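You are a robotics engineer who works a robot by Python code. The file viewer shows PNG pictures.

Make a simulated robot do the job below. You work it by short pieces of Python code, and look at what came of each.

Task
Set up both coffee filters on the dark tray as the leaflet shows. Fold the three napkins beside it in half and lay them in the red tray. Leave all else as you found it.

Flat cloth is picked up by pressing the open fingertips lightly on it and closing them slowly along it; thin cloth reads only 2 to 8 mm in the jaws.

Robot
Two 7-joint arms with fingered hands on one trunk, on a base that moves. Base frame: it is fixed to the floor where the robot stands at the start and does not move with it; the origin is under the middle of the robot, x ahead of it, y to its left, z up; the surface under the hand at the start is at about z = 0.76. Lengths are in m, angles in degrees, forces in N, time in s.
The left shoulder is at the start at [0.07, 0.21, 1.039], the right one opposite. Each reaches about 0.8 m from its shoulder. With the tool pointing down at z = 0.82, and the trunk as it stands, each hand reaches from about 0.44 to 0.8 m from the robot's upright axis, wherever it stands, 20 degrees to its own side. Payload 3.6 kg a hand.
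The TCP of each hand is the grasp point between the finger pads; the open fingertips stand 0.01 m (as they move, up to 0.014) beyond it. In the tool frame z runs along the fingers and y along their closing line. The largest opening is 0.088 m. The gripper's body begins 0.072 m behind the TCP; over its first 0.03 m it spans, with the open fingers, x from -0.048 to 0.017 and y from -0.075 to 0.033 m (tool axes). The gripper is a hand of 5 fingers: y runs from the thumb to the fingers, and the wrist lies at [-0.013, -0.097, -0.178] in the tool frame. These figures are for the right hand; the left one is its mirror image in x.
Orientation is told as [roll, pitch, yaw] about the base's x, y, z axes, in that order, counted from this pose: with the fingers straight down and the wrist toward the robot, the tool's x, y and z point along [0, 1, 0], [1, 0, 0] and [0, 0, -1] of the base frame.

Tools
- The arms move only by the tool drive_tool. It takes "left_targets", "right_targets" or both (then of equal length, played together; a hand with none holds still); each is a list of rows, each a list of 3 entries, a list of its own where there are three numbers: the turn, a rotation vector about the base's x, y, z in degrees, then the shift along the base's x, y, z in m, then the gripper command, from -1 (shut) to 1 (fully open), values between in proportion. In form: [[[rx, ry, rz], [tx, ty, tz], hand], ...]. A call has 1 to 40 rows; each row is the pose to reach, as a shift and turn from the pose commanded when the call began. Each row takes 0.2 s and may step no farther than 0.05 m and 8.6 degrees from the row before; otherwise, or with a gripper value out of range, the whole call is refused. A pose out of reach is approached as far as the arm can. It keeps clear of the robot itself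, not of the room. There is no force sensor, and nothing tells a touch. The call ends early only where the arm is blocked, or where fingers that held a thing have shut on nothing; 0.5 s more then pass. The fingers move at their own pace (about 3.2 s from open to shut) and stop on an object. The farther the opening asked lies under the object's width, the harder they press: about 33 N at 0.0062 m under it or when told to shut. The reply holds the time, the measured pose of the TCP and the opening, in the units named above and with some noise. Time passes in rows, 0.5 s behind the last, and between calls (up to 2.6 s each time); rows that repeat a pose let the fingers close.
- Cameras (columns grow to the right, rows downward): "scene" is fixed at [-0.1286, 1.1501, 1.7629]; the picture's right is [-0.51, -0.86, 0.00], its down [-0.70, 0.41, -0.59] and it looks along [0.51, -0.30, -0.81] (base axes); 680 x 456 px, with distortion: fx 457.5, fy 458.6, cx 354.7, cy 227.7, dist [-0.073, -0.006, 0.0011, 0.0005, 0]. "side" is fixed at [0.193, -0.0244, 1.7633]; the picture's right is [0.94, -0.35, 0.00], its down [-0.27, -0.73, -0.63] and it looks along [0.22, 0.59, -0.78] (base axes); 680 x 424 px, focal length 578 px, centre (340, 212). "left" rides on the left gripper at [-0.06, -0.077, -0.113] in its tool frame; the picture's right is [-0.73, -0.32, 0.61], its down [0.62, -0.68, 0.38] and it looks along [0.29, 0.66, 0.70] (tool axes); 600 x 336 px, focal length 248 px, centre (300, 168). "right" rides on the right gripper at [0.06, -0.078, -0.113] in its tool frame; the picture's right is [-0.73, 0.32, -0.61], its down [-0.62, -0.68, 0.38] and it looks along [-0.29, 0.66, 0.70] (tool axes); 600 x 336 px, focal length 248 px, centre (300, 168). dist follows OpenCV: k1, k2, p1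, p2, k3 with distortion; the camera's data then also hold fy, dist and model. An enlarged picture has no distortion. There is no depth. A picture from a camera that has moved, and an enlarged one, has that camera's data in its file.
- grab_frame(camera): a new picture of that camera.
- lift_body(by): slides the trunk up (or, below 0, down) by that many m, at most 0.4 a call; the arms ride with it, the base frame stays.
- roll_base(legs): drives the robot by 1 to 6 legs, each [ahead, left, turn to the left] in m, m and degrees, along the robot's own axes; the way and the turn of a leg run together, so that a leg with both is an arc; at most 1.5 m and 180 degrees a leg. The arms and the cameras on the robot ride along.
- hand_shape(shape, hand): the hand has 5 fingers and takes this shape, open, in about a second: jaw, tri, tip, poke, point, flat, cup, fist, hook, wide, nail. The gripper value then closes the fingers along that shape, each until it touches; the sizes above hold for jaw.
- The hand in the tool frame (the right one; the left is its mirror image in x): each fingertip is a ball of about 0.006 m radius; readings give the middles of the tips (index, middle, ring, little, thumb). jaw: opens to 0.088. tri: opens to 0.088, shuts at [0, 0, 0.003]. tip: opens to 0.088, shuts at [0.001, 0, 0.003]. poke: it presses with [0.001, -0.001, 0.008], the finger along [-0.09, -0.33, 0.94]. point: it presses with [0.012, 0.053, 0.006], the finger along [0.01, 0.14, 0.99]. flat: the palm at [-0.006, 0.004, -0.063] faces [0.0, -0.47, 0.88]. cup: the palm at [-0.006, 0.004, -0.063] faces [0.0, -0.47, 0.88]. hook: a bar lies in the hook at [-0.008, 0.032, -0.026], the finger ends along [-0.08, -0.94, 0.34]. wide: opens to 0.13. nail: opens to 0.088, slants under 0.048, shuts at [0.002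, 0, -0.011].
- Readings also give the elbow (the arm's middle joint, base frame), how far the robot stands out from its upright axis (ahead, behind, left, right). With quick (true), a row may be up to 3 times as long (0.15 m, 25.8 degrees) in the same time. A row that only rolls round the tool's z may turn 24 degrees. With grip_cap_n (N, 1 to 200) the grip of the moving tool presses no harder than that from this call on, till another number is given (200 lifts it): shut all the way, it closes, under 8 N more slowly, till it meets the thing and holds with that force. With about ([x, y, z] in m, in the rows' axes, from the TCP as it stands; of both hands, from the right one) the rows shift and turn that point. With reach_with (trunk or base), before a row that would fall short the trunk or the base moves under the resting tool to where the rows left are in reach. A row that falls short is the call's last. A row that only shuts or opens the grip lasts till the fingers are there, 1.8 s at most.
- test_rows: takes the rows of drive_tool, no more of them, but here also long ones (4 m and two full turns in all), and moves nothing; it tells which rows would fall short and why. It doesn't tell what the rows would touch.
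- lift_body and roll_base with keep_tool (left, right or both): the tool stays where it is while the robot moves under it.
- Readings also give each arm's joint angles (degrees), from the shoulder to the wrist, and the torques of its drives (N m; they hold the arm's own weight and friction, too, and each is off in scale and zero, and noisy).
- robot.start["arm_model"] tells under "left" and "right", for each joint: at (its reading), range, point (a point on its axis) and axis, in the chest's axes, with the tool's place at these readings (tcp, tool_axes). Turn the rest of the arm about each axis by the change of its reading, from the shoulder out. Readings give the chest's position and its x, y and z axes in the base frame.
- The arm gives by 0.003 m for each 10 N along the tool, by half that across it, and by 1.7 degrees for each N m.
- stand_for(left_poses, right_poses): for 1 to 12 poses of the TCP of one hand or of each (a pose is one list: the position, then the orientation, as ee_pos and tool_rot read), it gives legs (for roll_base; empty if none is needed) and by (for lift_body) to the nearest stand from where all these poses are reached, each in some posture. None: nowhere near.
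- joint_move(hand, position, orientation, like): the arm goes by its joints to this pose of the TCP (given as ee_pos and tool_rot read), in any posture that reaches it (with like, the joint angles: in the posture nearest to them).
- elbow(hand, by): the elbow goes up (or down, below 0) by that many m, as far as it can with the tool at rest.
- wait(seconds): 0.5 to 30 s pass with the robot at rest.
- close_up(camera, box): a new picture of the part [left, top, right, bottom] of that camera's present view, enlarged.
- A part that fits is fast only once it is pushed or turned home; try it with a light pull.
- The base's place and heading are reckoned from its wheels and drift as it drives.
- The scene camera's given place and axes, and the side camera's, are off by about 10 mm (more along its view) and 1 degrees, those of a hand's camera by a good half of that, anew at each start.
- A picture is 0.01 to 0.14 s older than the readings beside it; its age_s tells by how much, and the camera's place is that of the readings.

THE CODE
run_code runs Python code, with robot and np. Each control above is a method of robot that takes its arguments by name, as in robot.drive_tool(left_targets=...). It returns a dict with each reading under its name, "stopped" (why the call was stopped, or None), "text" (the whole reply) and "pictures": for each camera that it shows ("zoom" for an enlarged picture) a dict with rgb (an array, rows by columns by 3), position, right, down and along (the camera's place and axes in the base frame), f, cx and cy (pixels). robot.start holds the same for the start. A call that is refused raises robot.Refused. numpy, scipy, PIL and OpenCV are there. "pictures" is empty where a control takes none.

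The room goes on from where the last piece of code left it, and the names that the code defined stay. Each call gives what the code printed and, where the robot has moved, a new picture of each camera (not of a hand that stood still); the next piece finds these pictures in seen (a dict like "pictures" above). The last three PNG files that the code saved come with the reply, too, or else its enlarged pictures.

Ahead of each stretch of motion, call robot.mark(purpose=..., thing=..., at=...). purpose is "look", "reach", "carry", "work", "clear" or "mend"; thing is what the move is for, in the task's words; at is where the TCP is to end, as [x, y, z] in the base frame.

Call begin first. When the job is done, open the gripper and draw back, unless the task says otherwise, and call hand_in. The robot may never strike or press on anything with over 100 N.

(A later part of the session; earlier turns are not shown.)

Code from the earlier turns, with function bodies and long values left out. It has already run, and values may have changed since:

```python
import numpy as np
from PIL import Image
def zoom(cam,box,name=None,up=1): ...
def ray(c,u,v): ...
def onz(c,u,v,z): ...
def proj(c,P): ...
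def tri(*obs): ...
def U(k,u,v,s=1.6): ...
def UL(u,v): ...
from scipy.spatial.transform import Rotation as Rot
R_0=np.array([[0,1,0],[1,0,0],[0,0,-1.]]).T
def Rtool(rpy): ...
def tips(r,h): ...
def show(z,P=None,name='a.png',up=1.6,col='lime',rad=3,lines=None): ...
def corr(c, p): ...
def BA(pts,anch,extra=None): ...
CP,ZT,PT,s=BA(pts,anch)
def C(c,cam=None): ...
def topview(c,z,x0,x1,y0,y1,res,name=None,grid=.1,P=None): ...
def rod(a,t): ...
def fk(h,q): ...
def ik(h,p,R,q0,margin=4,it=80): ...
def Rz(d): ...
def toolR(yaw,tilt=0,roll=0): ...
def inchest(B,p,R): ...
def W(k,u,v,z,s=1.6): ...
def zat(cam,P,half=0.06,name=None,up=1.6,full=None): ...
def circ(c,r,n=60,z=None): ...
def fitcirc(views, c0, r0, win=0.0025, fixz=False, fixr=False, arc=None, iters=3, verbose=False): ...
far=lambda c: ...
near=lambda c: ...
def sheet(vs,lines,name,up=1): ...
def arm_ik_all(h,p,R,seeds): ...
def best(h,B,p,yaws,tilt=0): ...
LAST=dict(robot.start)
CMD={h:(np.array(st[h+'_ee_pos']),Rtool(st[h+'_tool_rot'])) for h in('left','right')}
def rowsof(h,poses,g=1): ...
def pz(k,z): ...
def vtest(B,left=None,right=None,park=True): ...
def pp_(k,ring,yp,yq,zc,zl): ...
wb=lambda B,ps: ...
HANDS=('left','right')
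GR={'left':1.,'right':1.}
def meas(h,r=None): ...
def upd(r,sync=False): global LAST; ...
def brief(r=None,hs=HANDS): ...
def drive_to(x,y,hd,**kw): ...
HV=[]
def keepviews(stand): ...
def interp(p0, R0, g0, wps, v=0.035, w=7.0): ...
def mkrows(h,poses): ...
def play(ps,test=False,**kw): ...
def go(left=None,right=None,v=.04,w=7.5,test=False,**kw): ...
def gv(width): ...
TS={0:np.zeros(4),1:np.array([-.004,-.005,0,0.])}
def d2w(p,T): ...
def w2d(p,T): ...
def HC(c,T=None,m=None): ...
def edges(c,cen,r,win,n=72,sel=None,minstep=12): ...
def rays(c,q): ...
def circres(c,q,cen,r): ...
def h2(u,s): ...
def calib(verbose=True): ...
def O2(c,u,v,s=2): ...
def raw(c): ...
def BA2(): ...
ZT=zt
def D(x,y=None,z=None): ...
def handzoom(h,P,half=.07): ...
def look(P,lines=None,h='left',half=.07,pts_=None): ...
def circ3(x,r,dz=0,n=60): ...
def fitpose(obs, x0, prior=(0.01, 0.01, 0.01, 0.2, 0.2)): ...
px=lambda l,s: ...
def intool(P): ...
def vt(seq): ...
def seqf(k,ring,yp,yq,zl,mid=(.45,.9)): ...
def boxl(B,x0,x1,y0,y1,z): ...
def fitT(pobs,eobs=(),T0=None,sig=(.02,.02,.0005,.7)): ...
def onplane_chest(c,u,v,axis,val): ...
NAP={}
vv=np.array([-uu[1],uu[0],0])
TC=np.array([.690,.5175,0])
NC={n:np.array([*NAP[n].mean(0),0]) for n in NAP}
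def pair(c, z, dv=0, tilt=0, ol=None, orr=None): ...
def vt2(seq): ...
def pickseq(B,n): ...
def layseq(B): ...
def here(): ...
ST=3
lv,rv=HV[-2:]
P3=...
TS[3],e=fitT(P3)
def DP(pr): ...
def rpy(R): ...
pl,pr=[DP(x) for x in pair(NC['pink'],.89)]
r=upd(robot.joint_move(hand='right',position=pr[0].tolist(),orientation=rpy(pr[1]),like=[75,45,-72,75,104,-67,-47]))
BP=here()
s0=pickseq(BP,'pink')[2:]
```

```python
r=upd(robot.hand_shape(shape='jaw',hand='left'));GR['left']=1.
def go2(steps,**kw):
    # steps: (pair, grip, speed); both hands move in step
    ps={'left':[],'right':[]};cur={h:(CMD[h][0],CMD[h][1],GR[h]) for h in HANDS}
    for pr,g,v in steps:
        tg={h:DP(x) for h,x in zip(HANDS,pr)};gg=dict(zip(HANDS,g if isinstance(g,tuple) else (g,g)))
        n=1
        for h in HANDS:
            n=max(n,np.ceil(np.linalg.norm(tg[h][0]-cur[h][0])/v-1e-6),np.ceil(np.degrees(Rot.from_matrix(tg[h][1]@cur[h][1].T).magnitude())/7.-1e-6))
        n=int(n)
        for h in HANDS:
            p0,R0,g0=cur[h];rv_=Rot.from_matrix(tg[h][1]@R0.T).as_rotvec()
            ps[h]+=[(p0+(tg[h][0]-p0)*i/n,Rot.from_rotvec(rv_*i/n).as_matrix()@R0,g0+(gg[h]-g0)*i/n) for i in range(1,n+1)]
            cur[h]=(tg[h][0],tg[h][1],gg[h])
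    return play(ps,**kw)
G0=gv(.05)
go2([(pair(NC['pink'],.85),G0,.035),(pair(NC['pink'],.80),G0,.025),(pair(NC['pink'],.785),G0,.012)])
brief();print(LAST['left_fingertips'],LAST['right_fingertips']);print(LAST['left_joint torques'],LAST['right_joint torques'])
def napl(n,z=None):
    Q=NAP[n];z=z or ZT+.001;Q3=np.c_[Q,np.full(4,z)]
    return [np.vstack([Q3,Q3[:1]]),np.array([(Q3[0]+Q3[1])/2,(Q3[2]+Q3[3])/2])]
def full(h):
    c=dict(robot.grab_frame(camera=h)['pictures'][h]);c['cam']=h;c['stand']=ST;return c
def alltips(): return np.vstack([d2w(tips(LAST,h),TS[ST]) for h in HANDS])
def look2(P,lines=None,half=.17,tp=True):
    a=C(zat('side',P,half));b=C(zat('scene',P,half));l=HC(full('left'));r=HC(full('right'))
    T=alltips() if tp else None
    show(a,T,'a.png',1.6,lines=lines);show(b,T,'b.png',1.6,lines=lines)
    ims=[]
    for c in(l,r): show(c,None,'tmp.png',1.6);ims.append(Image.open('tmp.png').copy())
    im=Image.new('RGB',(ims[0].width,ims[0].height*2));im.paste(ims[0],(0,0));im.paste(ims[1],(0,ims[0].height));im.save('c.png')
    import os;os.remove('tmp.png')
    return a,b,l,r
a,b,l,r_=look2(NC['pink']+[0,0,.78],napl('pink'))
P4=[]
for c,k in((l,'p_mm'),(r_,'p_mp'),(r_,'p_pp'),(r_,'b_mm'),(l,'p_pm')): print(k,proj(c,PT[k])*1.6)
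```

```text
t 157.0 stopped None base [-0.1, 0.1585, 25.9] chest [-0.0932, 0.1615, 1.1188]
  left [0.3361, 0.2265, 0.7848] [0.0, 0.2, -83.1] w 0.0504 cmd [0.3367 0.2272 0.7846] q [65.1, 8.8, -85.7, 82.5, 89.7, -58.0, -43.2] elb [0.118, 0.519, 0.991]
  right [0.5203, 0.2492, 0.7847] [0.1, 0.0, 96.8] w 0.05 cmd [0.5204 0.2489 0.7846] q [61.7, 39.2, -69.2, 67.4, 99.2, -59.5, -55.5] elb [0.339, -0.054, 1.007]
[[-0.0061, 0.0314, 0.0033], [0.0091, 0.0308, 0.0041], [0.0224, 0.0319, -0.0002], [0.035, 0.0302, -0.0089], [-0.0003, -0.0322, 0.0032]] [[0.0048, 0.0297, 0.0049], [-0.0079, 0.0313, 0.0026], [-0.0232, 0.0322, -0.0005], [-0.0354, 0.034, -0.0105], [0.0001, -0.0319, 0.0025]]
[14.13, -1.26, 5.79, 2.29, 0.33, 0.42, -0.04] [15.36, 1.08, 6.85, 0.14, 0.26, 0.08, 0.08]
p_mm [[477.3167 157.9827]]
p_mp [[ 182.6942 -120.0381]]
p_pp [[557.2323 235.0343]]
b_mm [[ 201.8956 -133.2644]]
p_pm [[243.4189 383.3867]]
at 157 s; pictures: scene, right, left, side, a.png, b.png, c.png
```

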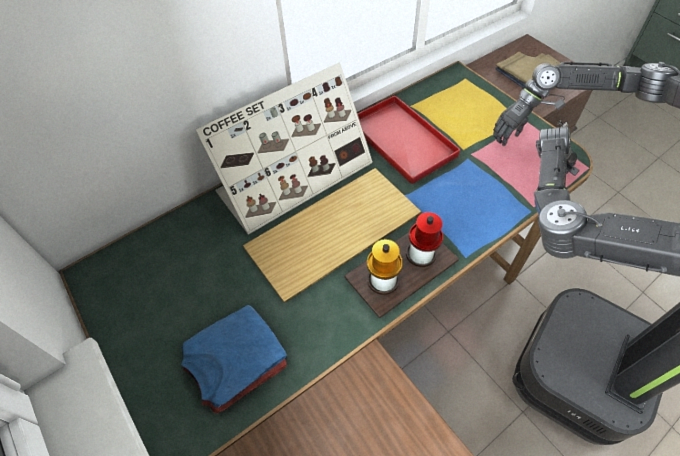

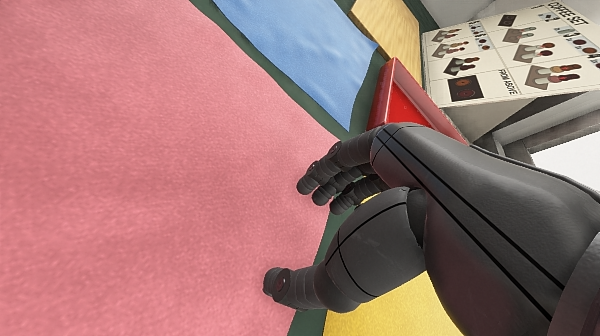

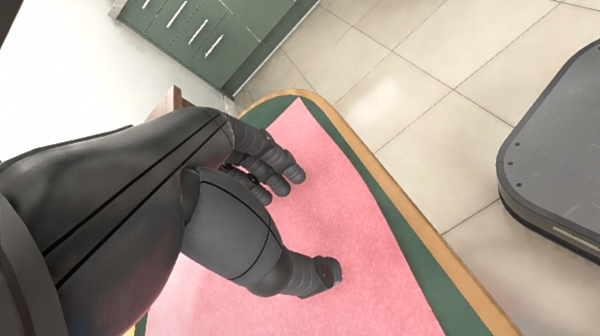

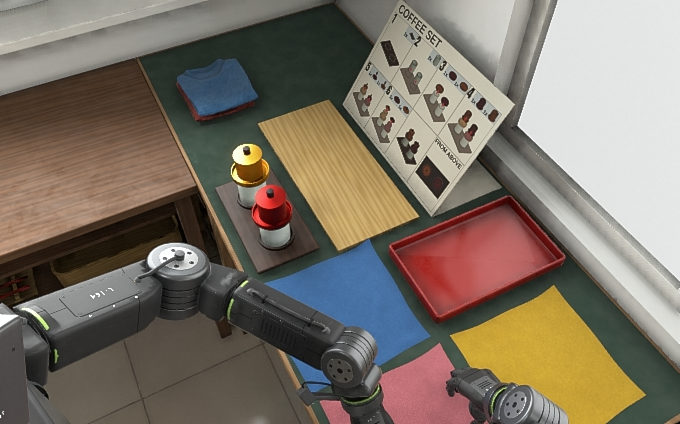

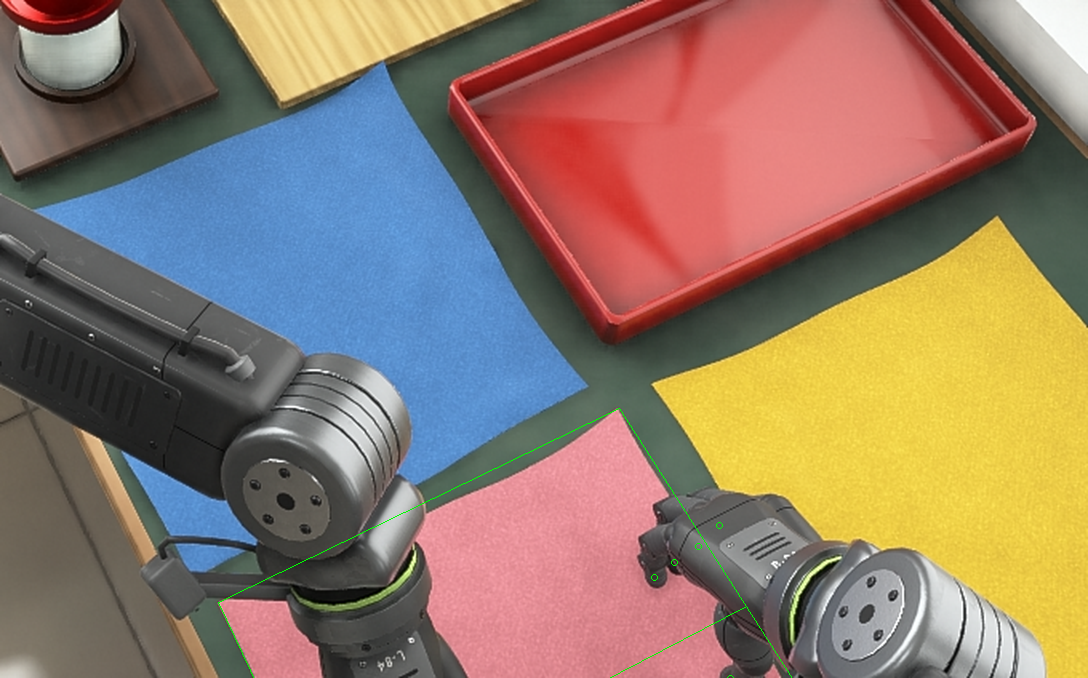

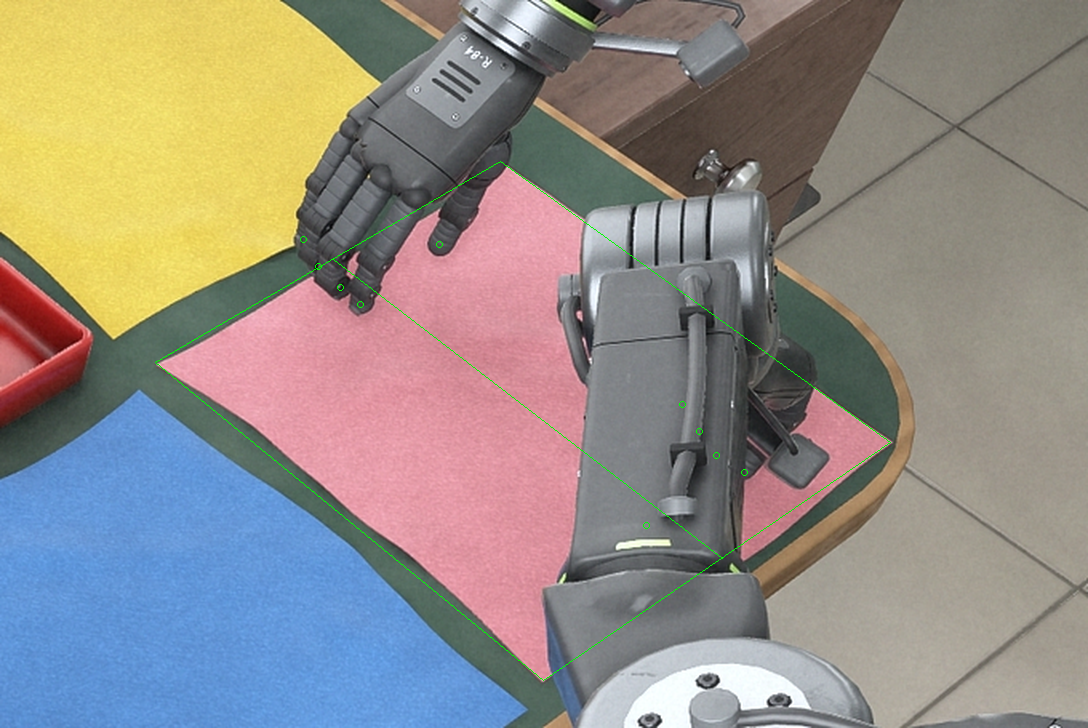

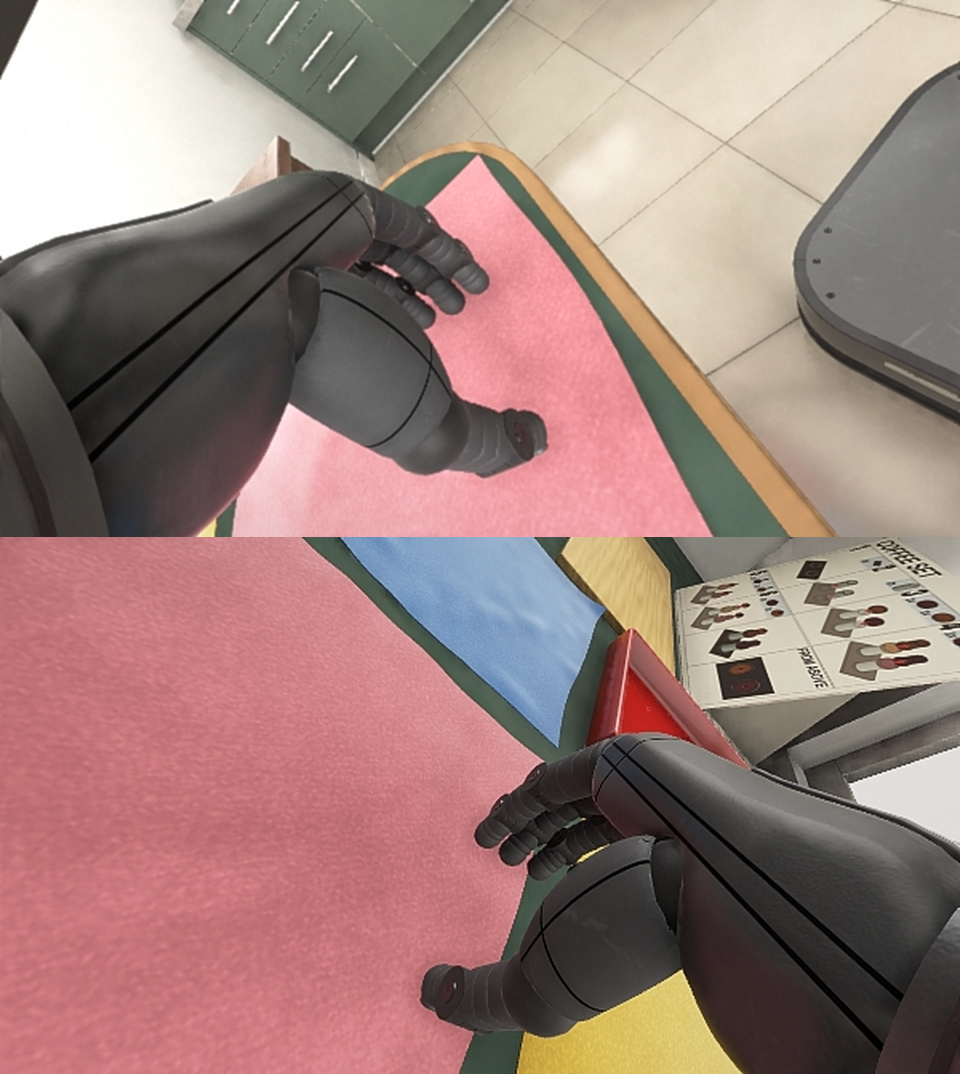

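```python
robot.mark(purpose='work',thing='pink napkin',at=DP(pair(NC['pink'],.77)[0])[0].tolist())
tq0={h:np.array(LAST[h+'_joint torques']) for h in HANDS}
go2([(pair(NC['pink'],.776),G0,.009),(pair(NC['pink'],.7695),G0,.0035)],grip_cap_n=25)
brief();print(LAST['left_fingertips'],LAST['right_fingertips'])
def force(h,tq_ref):
    q=LAST[h+'_joint angles'];p,R,P,A=fk(h,q);J=np.cross(A,p-P)
    dt=np.array(LAST[h+'_joint torques'])-tq_ref
    return np.linalg.lstsq(J,-dt,rcond=None)[0],dt
for h in HANDS: print(h,force(h,tq0[h]))
```

```text
t 157.9 stopped None base [-0.1, 0.1585, 25.8] chest [-0.0934, 0.1612, 1.1189]
  left [0.336, 0.2264, 0.7704] [0.0, 0.1, -83.1] w 0.0504 cmd [0.3367 0.2272 0.7691] q [63.6, 8.5, -86.1, 80.9, 89.2, -57.2, -44.8] elb [0.116, 0.516, 0.984]
  right [0.5201, 0.2491, 0.7708] [0.1, -0.1, 96.7] w 0.05 cmd [0.5204 0.2489 0.7691] q [60.4, 38.3, -69.0, 65.7, 99.1, -58.5, -57.1] elb [0.337, -0.05, 1.001]
[[-0.0061, 0.0314, 0.0033], [0.0091, 0.0308, 0.0041], [0.0224, 0.0319, -0.0002], [0.035, 0.0302, -0.0089], [-0.0003, -0.0322, 0.0032]] [[0.0048, 0.0297, 0.0049], [-0.0079, 0.0313, 0.0026], [-0.0232, 0.0322, -0.0005], [-0.0354, 0.034, -0.0105], [0.0001, -0.0319, 0.0025]]
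left (array([ 0.7084, -1.5946,  0.863 ]), array([-0.85,  0.92, -0.42,  0.07, -0.13, -0.1 , -0.01]))
right (array([ 1.0011, -0.5405,  2.0678]), array([-1.49, -0.28, -0.85,  0.07,  0.04, -0.17, -0.02]))
at 158 s; pictures: scene, right, left, side
```

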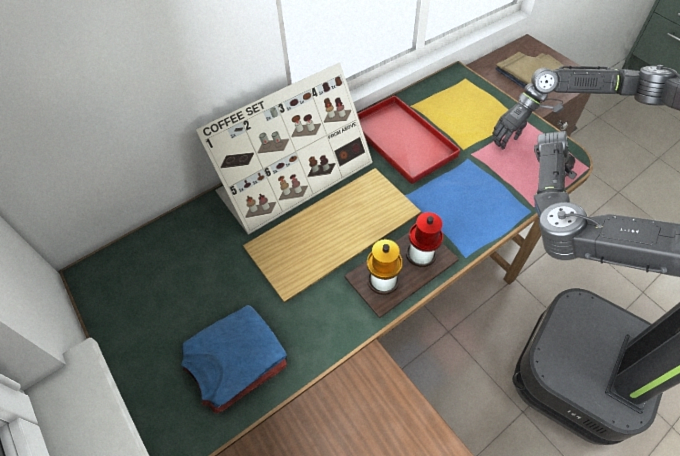

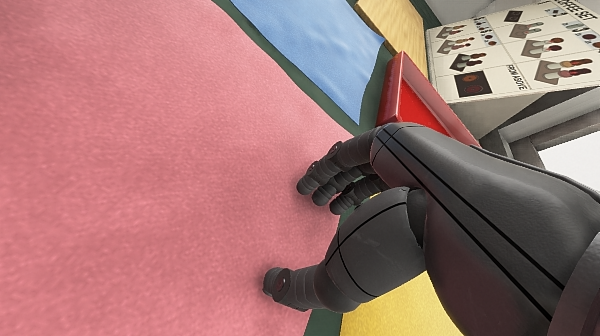

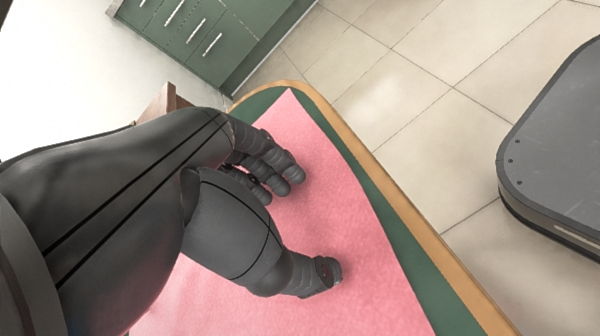

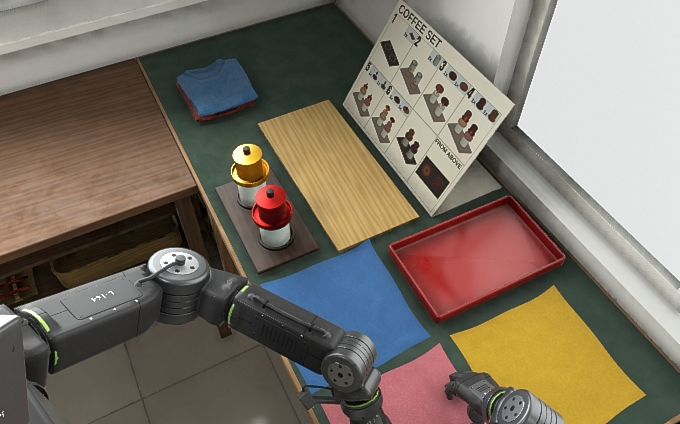

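```python
P_=pair(NC['pink'],.7685)
steps=[(P_,G0,.01)]+[(P_,gv(w),.01) for w in np.linspace(.05,0,11)[1:]]+[(P_,-1,.01)]
go2(steps,grip_cap_n=25)
brief();print(LAST['left_fingertips'],LAST['right_fingertips'])
for h in HANDS: print(h,force(h,tq0[h]))
a,b,l,r_=look2(NC['pink']+[0,0,.78],napl('pink'),tp=False)
```

```text
STOPPED stopped in row 3 (right hand): the held thing left the tool; the commanded pose is now the measured one t: 159.4
left_ee_pos: [0.3355, 0.226, 0.7696]
left_tool_rot: [0.0, 0.1, -83.1]
left_gripper_width: 0.0409
left_shape: jaw
left_fingertips: [[-0.0053, 0.028, 0.0029], [0.0087, 0.0249, 0.0021], [0.0232, 0.0268, 0.0003], [0.035, 0.0278, -0.0102], [0.0004, -0.0273, 0.002]]
left_joint angles: [63.5, 8.4, -86.1, 80.8, 89.1, -57.1, -44.8]
left_joint torques: [13.39, -1.24, 4.9, 2.81, 0.22, 0.45, -0.02]
left_elbow: [0.116, 0.516, 0.983]
right_ee_pos: [0.5202, 0.2484, 0.7705]
right_tool_rot: [0.1, -0.1, 96.7]
right_gripper_width: 0.0426
right_shape: jaw
right_fingertips: [[0.0047, 0.0289, 0.0035], [-0.0086, 0.0245, 0.0033], [-0.0234, 0.0259, -0.0005], [-0.0355, 0.0267, -0.0101], [-0.0005, -0.0288, 0.0023]]
right_joint angles: [60.3, 38.3, -68.9, 65.5, 99.2, -58.6, -57.3]
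right_joint torques: [14.27, 0.28, 6.08, 0.15, 0.28, 0.11, 0.08]
right_elbow: [0.337, -0.05, 1.001]
left joints allow a turn about the tool's z of: [50.0, -140.0]
right joints allow a turn about the tool's z of: [170.0, -30.0]
trunk travel left (down, up): [-0.655, 0.285]
robot x, y, heading: [-0.1, 0.1585, 25.8]
stands out: [0.65, 0.27, 0.29, 0.45]
chest position: [-0.094, 0.1611, 1.1188]
chest axes: [[0.9, 0.436, -0.0026], [-0.436, 0.9, 0.0009], [0.0027, 0.0003, 1.0]]
stopped in row 3 (right hand): the held thing left the tool; the commanded pose is now the measured one
Traceback (most recent call last):
  File "code64", line 3, in <module>
    go2(steps,grip_cap_n=25)
    ~~~^^^^^^^^^^^^^^^^^^^^^
  File "code62", line 15, in go2
    return play(ps,**kw)
  File "code19", line 40, in play
    if r['stopped']: print('STOPPED',r['stopped'],r['text']);raise RuntimeError('stopped')
                                                             ^^^^^^^^^^^^^^^^^^^^^^^^^^^^^
RuntimeError: stopped
at 159 s; pictures: scene, right, left, side
```

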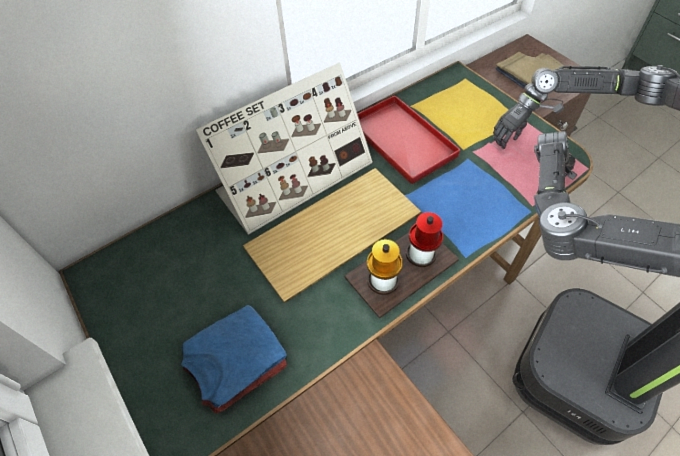

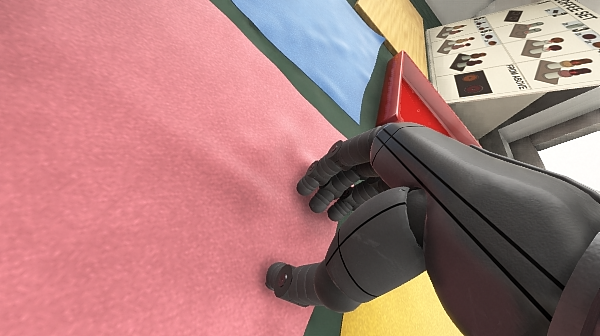

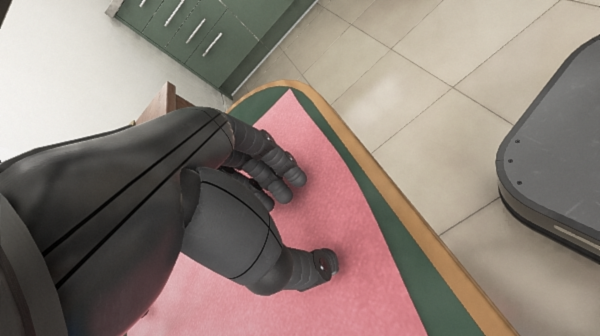

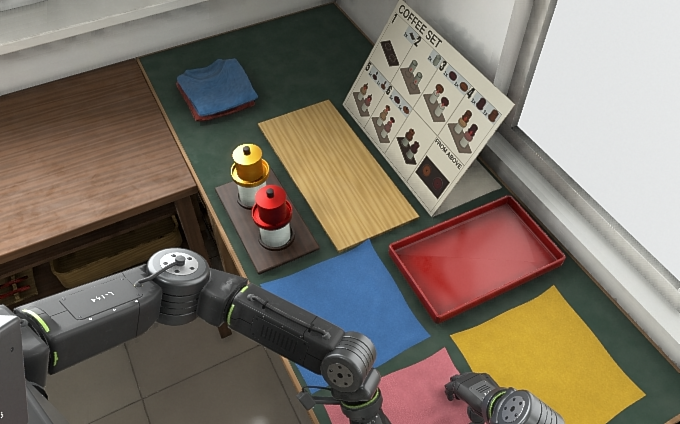

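```python
GR['left']=gv(.041);GR['right']=gv(.0426)
P_=pair(NC['pink'],.7688)
go2([(P_,-1,.01)]*4,grip_cap_n=25)
brief();print(LAST['left_fingertips'],LAST['right_fingertips'])
for h in HANDS: print(h,force(h,tq0[h]))
a,b,l,r_=look2(NC['pink']+[0,0,.78],napl('pink'),tp=False)
```

```text
t 160.8 stopped None base [-0.1, 0.1585, 25.9] chest [-0.0949, 0.1608, 1.1189]
  left [0.3368, 0.2264, 0.7704] [0.1, -0.1, -83.2] w 0.0176 cmd [0.3367 0.2272 0.7684] q [63.4, 8.3, -85.8, 80.2, 89.6, -57.3, -45.7] elb [0.116, 0.515, 0.983]
  right [0.5205, 0.2494, 0.7709] [0.0, -0.4, 96.7] w 0.0395 cmd [0.5204 0.2489 0.7684] q [60.3, 38.1, -68.7, 65.0, 99.4, -58.5, -57.7] elb [0.337, -0.049, 1.0]
[[-0.0052, 0.0148, 0.0033], [0.0093, 0.0188, 0.0043], [0.0228, 0.0084, 0.0003], [0.0359, 0.0156, -0.0103], [0.0004, -0.0156, 0.0028]] [[0.0063, 0.0247, 0.004], [-0.0086, 0.027, 0.0041], [-0.0234, 0.0259, -0.0005], [-0.0355, 0.0267, -0.0101], [-0.0006, -0.0261, 0.002]]
left (array([-0.6195, -1.3058,  5.359 ]), array([-1.59,  1.57, -2.02, -1.21, -0.65, -0.53, -0.09]))
right (array([ 0.816 , -0.9508,  6.9974]), array([-3.96, -0.39, -2.62, -0.29, -0.37, -0.16, -0.01]))
at 161 s; pictures: scene, right, left, side, a.png, b.png, c.png
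```

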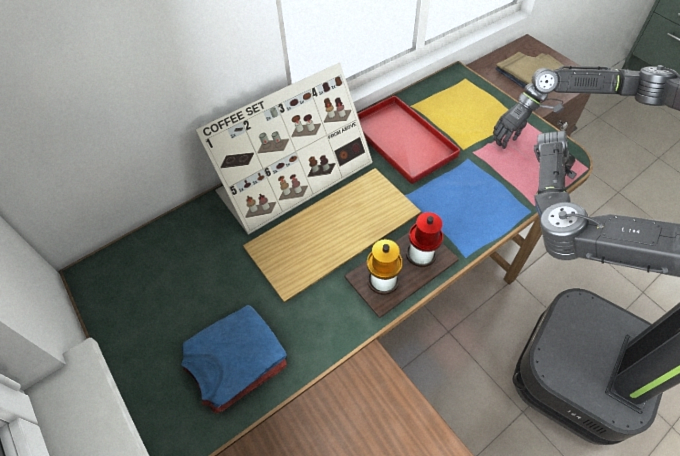

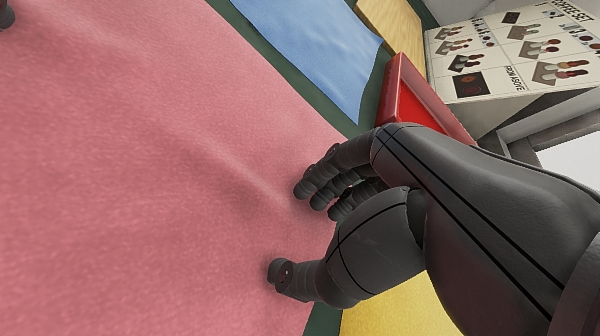

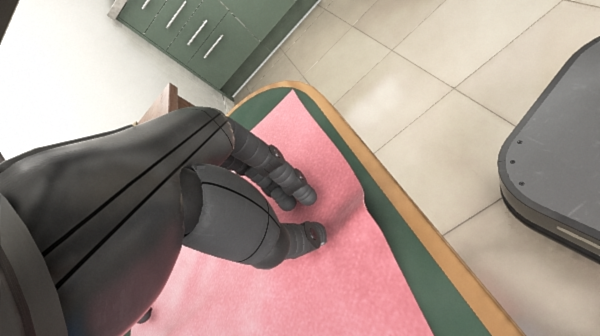

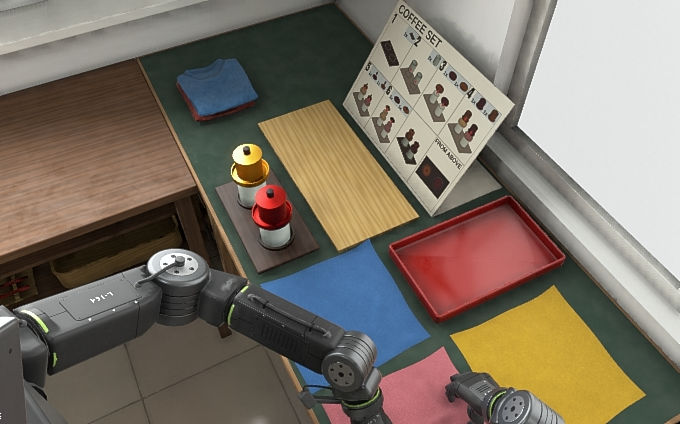

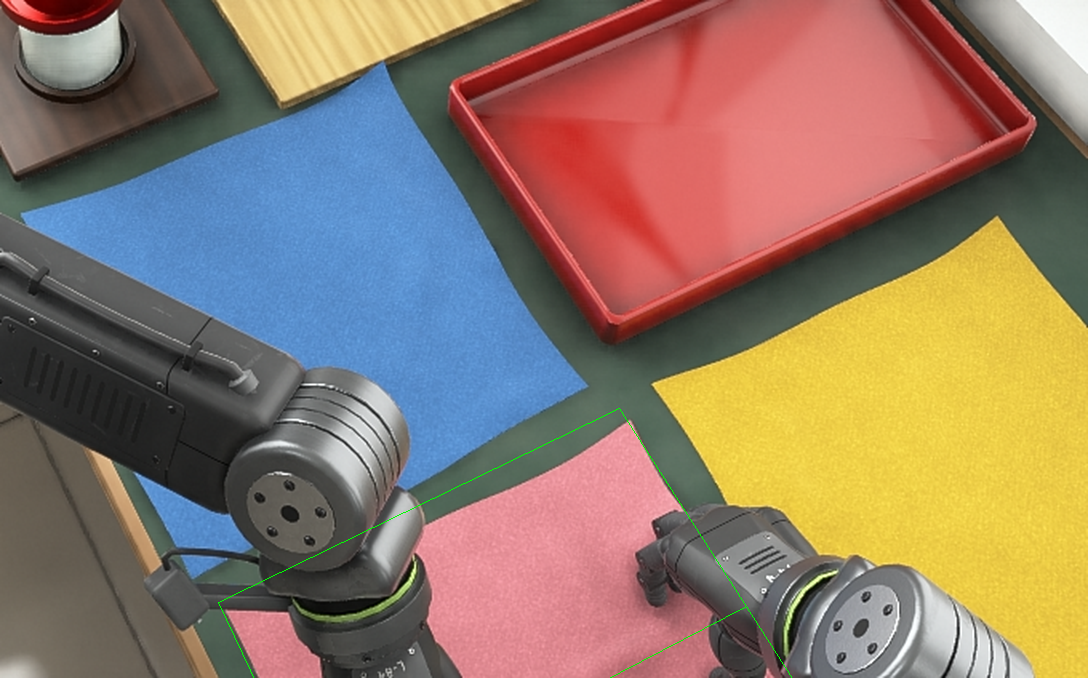

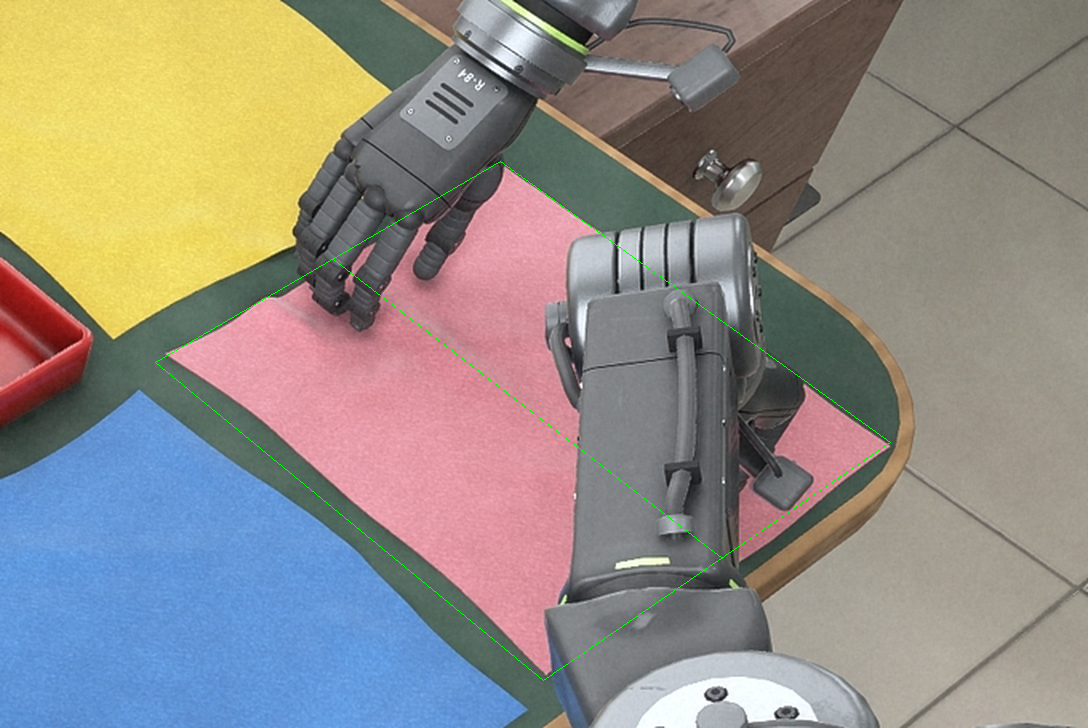

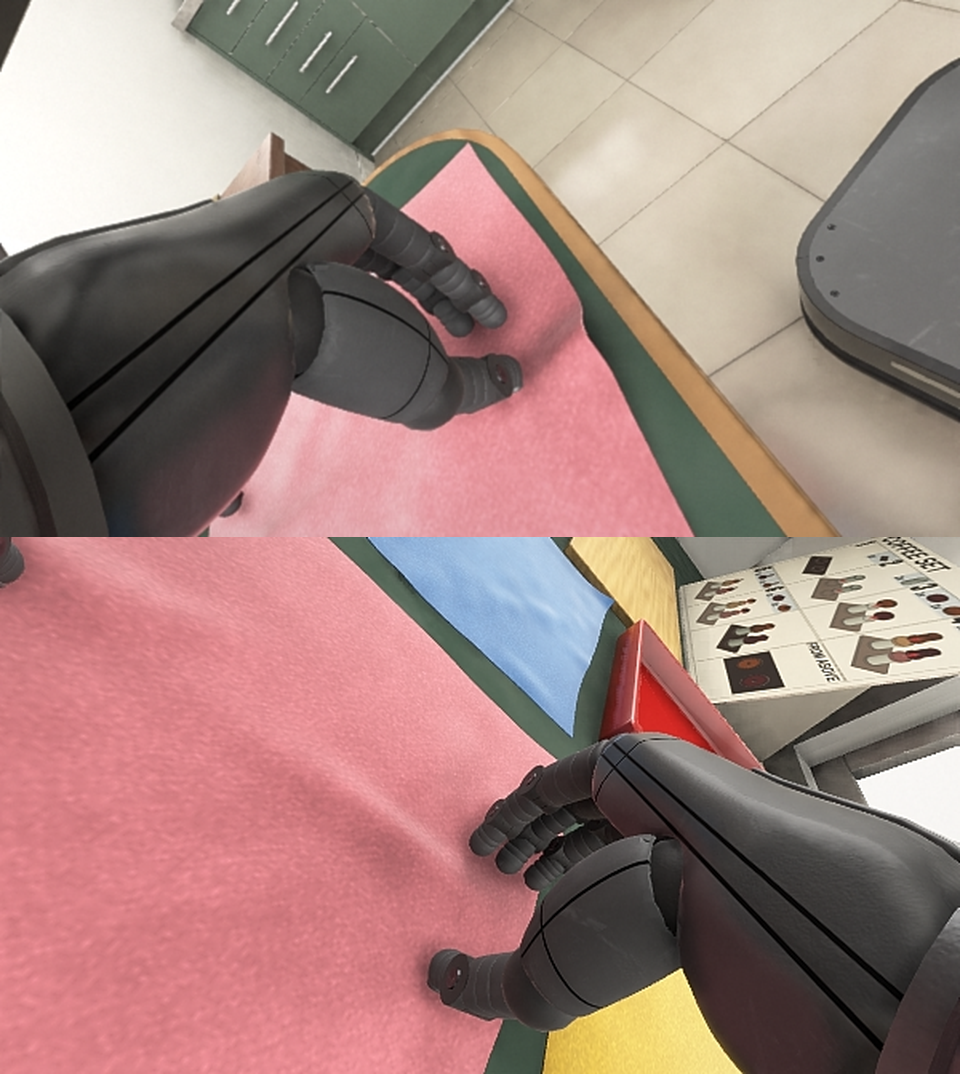

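```python
r=robot.grab_frame(camera='left');print(r['text'],r.keys())
zl=handzoom('left',d2w(meas('left')[0],TS[ST]),.05);zr=handzoom('right',d2w(meas('right')[0],TS[ST]),.05)
show(HC(zl),None,'a.png',2);show(HC(zr),None,'b.png',2)
zs=C(zat('scene',d2w(meas('right')[0],TS[ST]),.06));show(zs,None,'c.png')
```

```text
taken dict_keys(['stopped', 'text', 'taken', 'pictures'])
at 161 s; pictures: a.png, b.png, c.png
```

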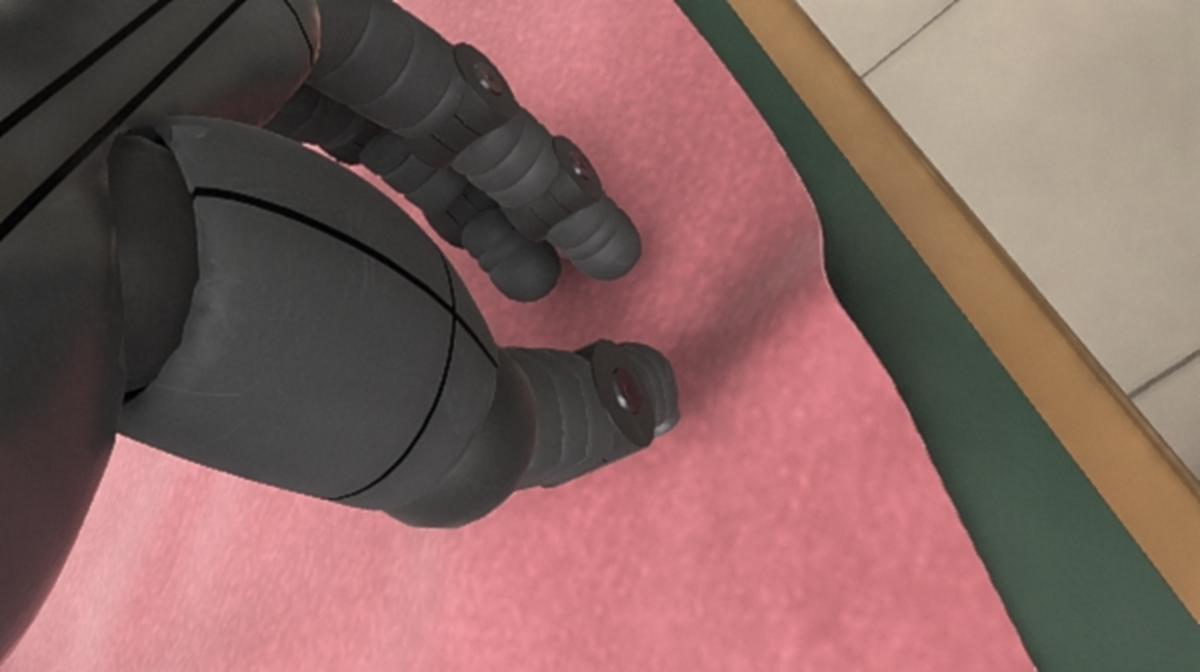

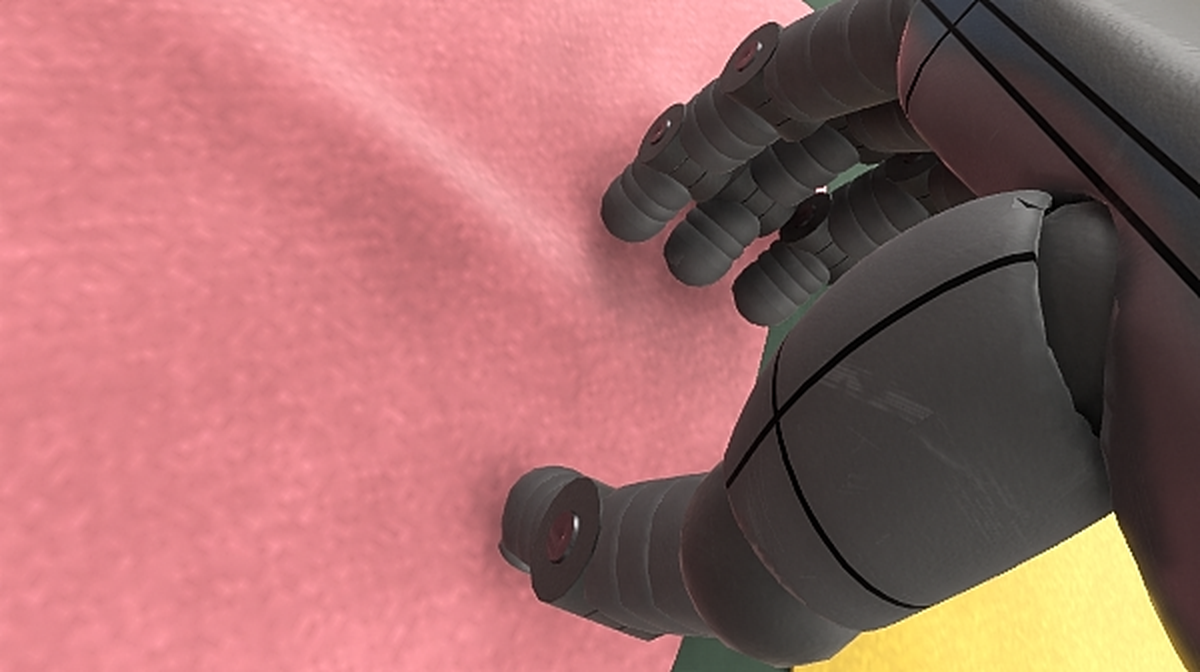

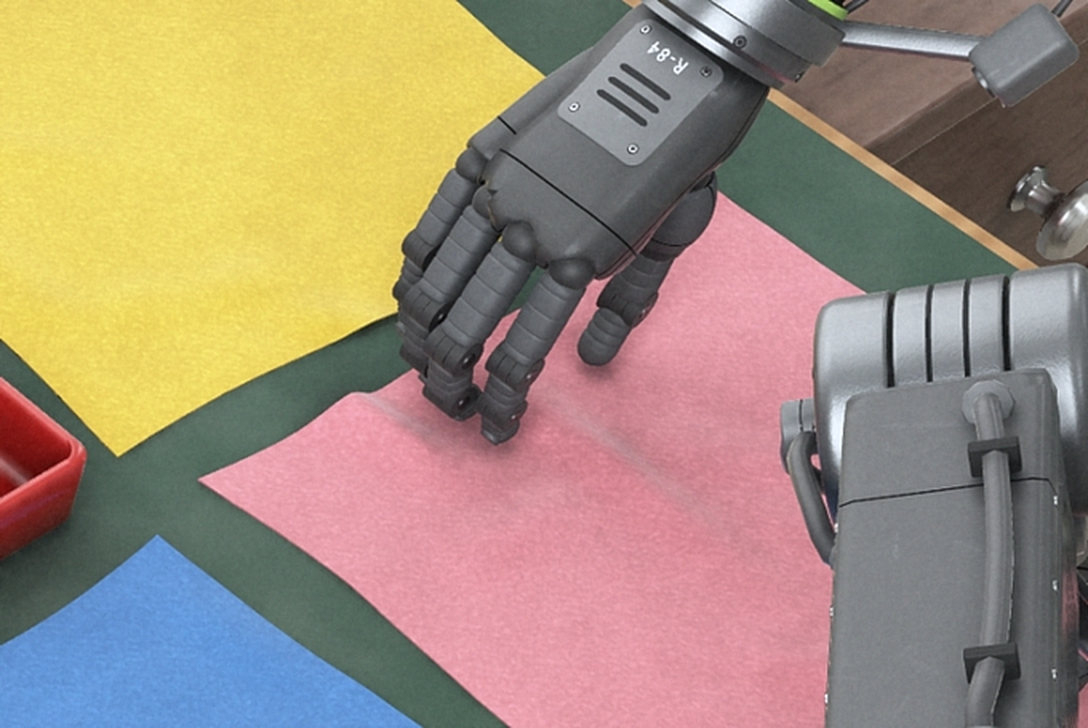

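```python
def pair2(c,zl,zr,**k): return (pair(c,zl,**k)[0],pair(c,zr,**k)[1])
P_=pair2(NC['pink'],.7697,.7703)
go2([(P_,-1,.01)]*5,grip_cap_n=25)
brief();print(LAST['left_fingertips'],LAST['right_fingertips'])
for h in HANDS: print(h,force(h,tq0[h]))
def pinchlook():
    zl=handzoom('left',d2w(meas('left')[0],TS[ST]),.06);zr=handzoom('right',d2w(meas('right')[0],TS[ST]),.06)
    show(HC(zl),None,'a.png',2);show(HC(zr),None,'b.png',2)
    zs=C(zat('scene',d2w((meas('right')[0]+meas('left')[0])/2,TS[ST]),.15));show(zs,None,'c.png')
pinchlook()
```

```text
t 162.7 stopped None base [-0.1, 0.1585, 25.8] chest [-0.0944, 0.1607, 1.1189]
  left [0.3369, 0.2261, 0.7705] [0.1, -0.1, -83.2] w 0.0 cmd [0.3367 0.2272 0.7693] q [63.5, 8.3, -85.9, 80.4, 89.4, -57.2, -45.5] elb [0.116, 0.515, 0.984]
  right [0.5205, 0.249, 0.7708] [0.1, -0.2, 96.8] w 0.0405 cmd [0.5204 0.2489 0.7699] q [60.3, 38.1, -68.7, 65.1, 99.3, -58.7, -57.6] elb [0.337, -0.049, 1.0]
[[-0.0059, 0.0049, 0.0039], [0.0088, 0.0103, 0.004], [0.0228, 0.0002, 0.0013], [0.0359, 0.0023, -0.0104], [0.0035, 0.0033, 0.0026]] [[0.005, 0.0257, 0.004], [-0.009, 0.0265, 0.0035], [-0.0234, 0.0259, -0.0005], [-0.0355, 0.0267, -0.0101], [-0.0006, -0.0261, 0.002]]
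left (array([ 0.1422, -2.0984,  3.534 ]), array([-1.09,  1.42, -1.83, -0.69, -0.59, -0.56, -0.02]))
right (array([-0.7687, -0.1865,  3.7971]), array([-1.48, -0.13, -1.43, -0.63, -0.3 , -0.11, -0.05]))
at 166 s; pictures: scene, left, side, a.png, b.png, c.png
```

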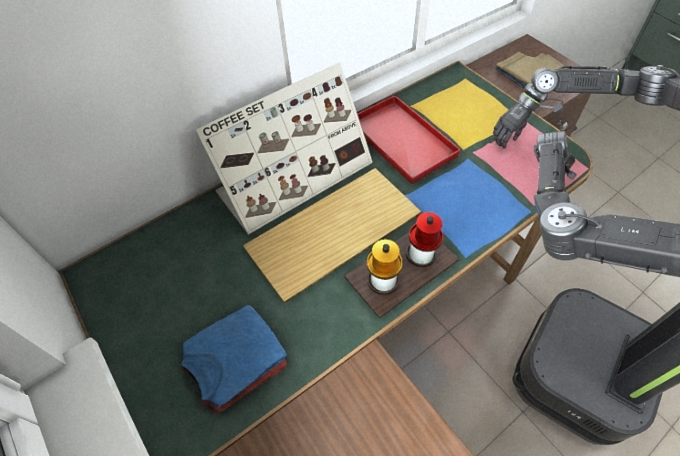

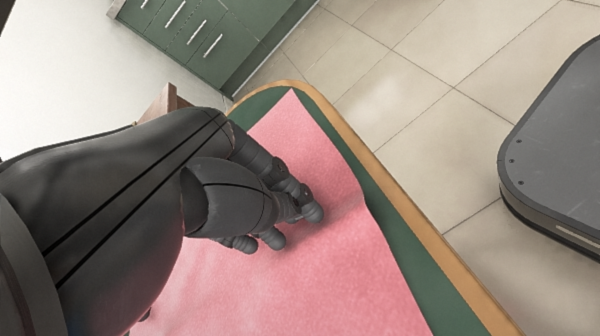

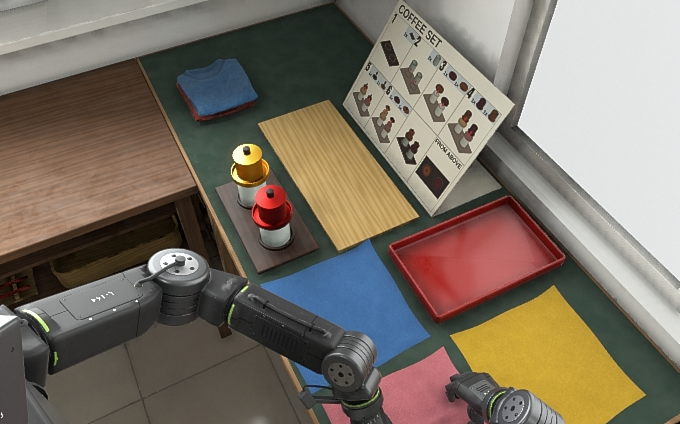

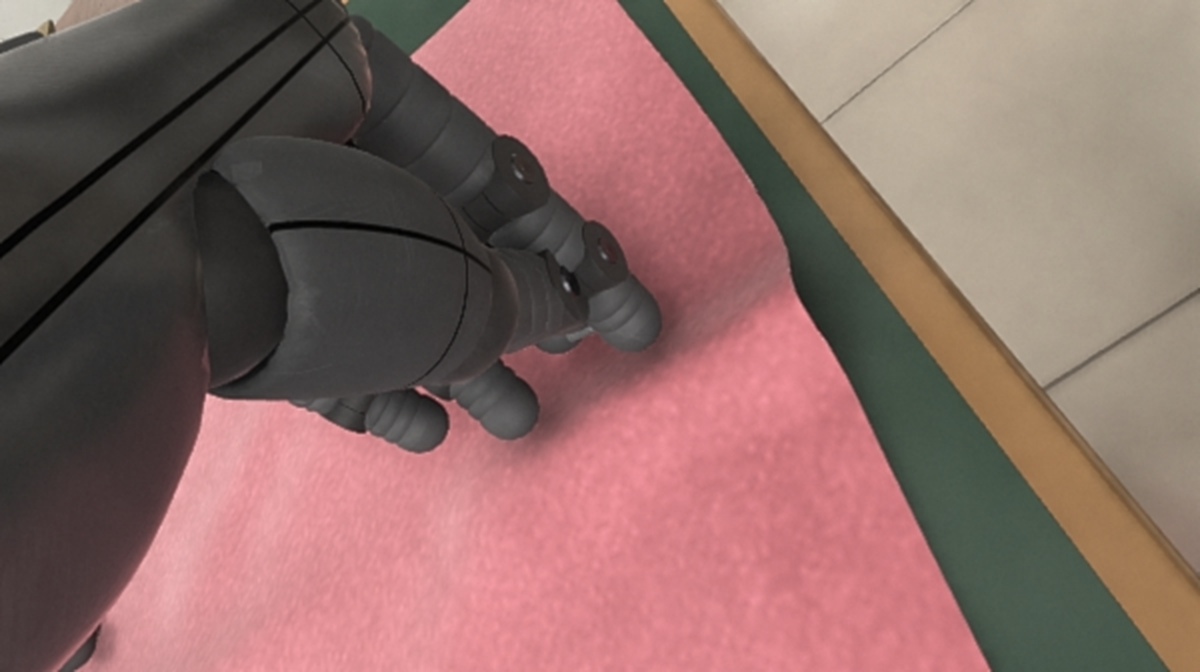

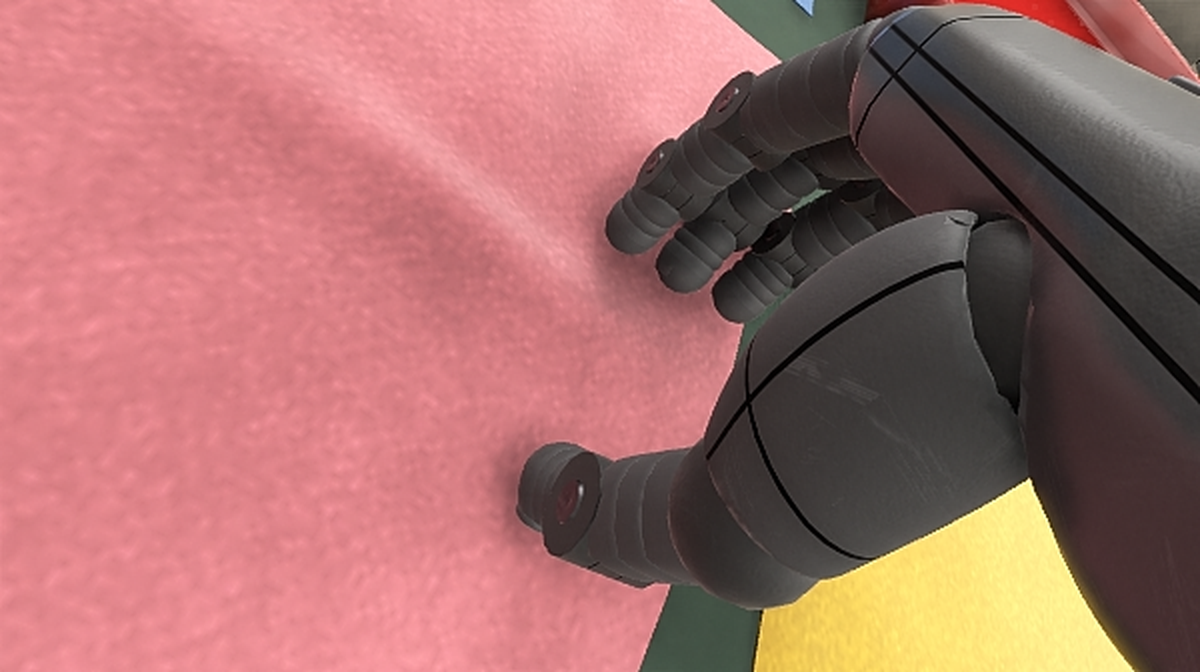

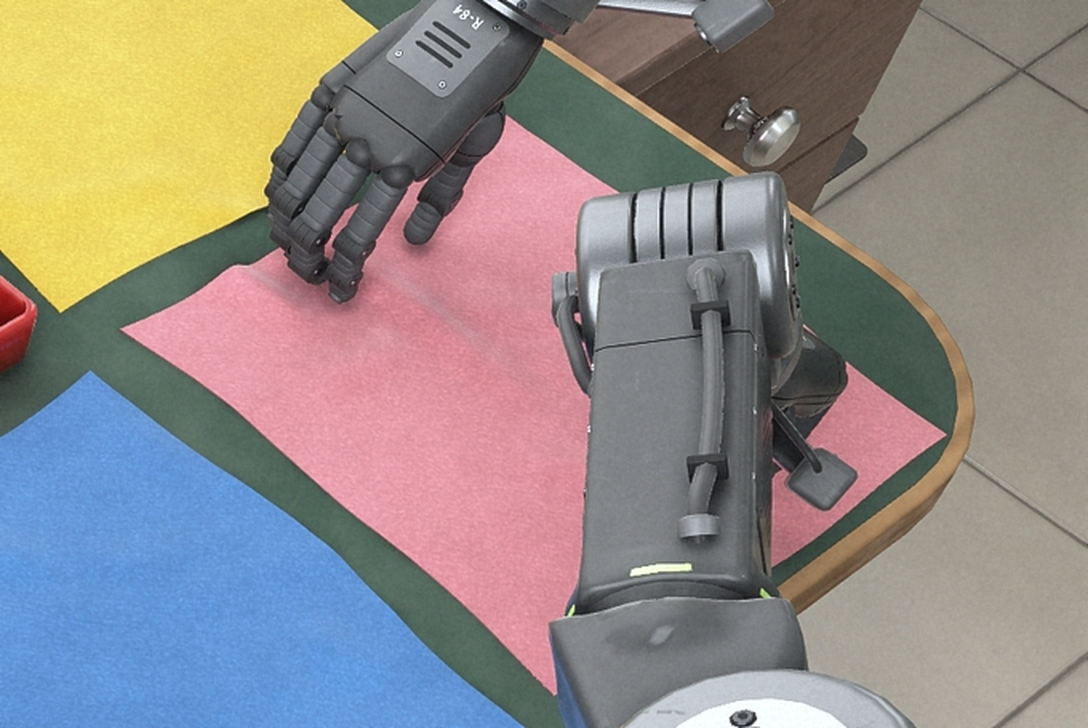

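```python
robot.mark(purpose='mend',thing='pink napkin',at=DP(pair(NC['pink'],.77)[0])[0].tolist())
GW=gv(.084)
up=pair(NC['pink'],.78)
go2([(up,(-1,gv(.04)),.02),(up,GW,.02),(up,GW,.02),(up,GW,.02)],grip_cap_n=200)
brief();print(LAST['left_fingertips'],LAST['right_fingertips'])
tq0={h:np.array(LAST[h+'_joint torques']) for h in HANDS}
a,b,l,r_=look2(NC['pink']+[0,0,.78],napl('pink'),tp=False)
```

```text
t 169.4 stopped None base [-0.1, 0.1585, 25.9] chest [-0.0932, 0.1615, 1.1188]
  left [0.3371, 0.2272, 0.7792] [0.0, 0.1, -83.2] w 0.0804 cmd [0.3367 0.2272 0.7796] q [64.3, 8.6, -85.4, 81.6, 89.5, -58.0, -44.3] elb [0.117, 0.518, 0.988]
  right [0.5207, 0.249, 0.7785] [0.1, 0.0, 96.8] w 0.08 cmd [0.5204 0.2489 0.7796] q [60.9, 38.7, -68.7, 66.5, 98.9, -59.3, -56.3] elb [0.338, -0.052, 1.004]
[[-0.0048, 0.048, 0.0023], [0.0092, 0.0483, 0.0026], [0.0229, 0.048, 0.0004], [0.0356, 0.0476, -0.0146], [0.0003, -0.048, 0.0021]] [[0.0049, 0.0459, 0.004], [-0.0093, 0.0478, 0.0031], [-0.0232, 0.048, 0.0017], [-0.0363, 0.0468, -0.0159], [0.0004, -0.0476, 0.0027]]
at 169 s; pictures: scene, right, left, side, a.png, b.png, c.png
```

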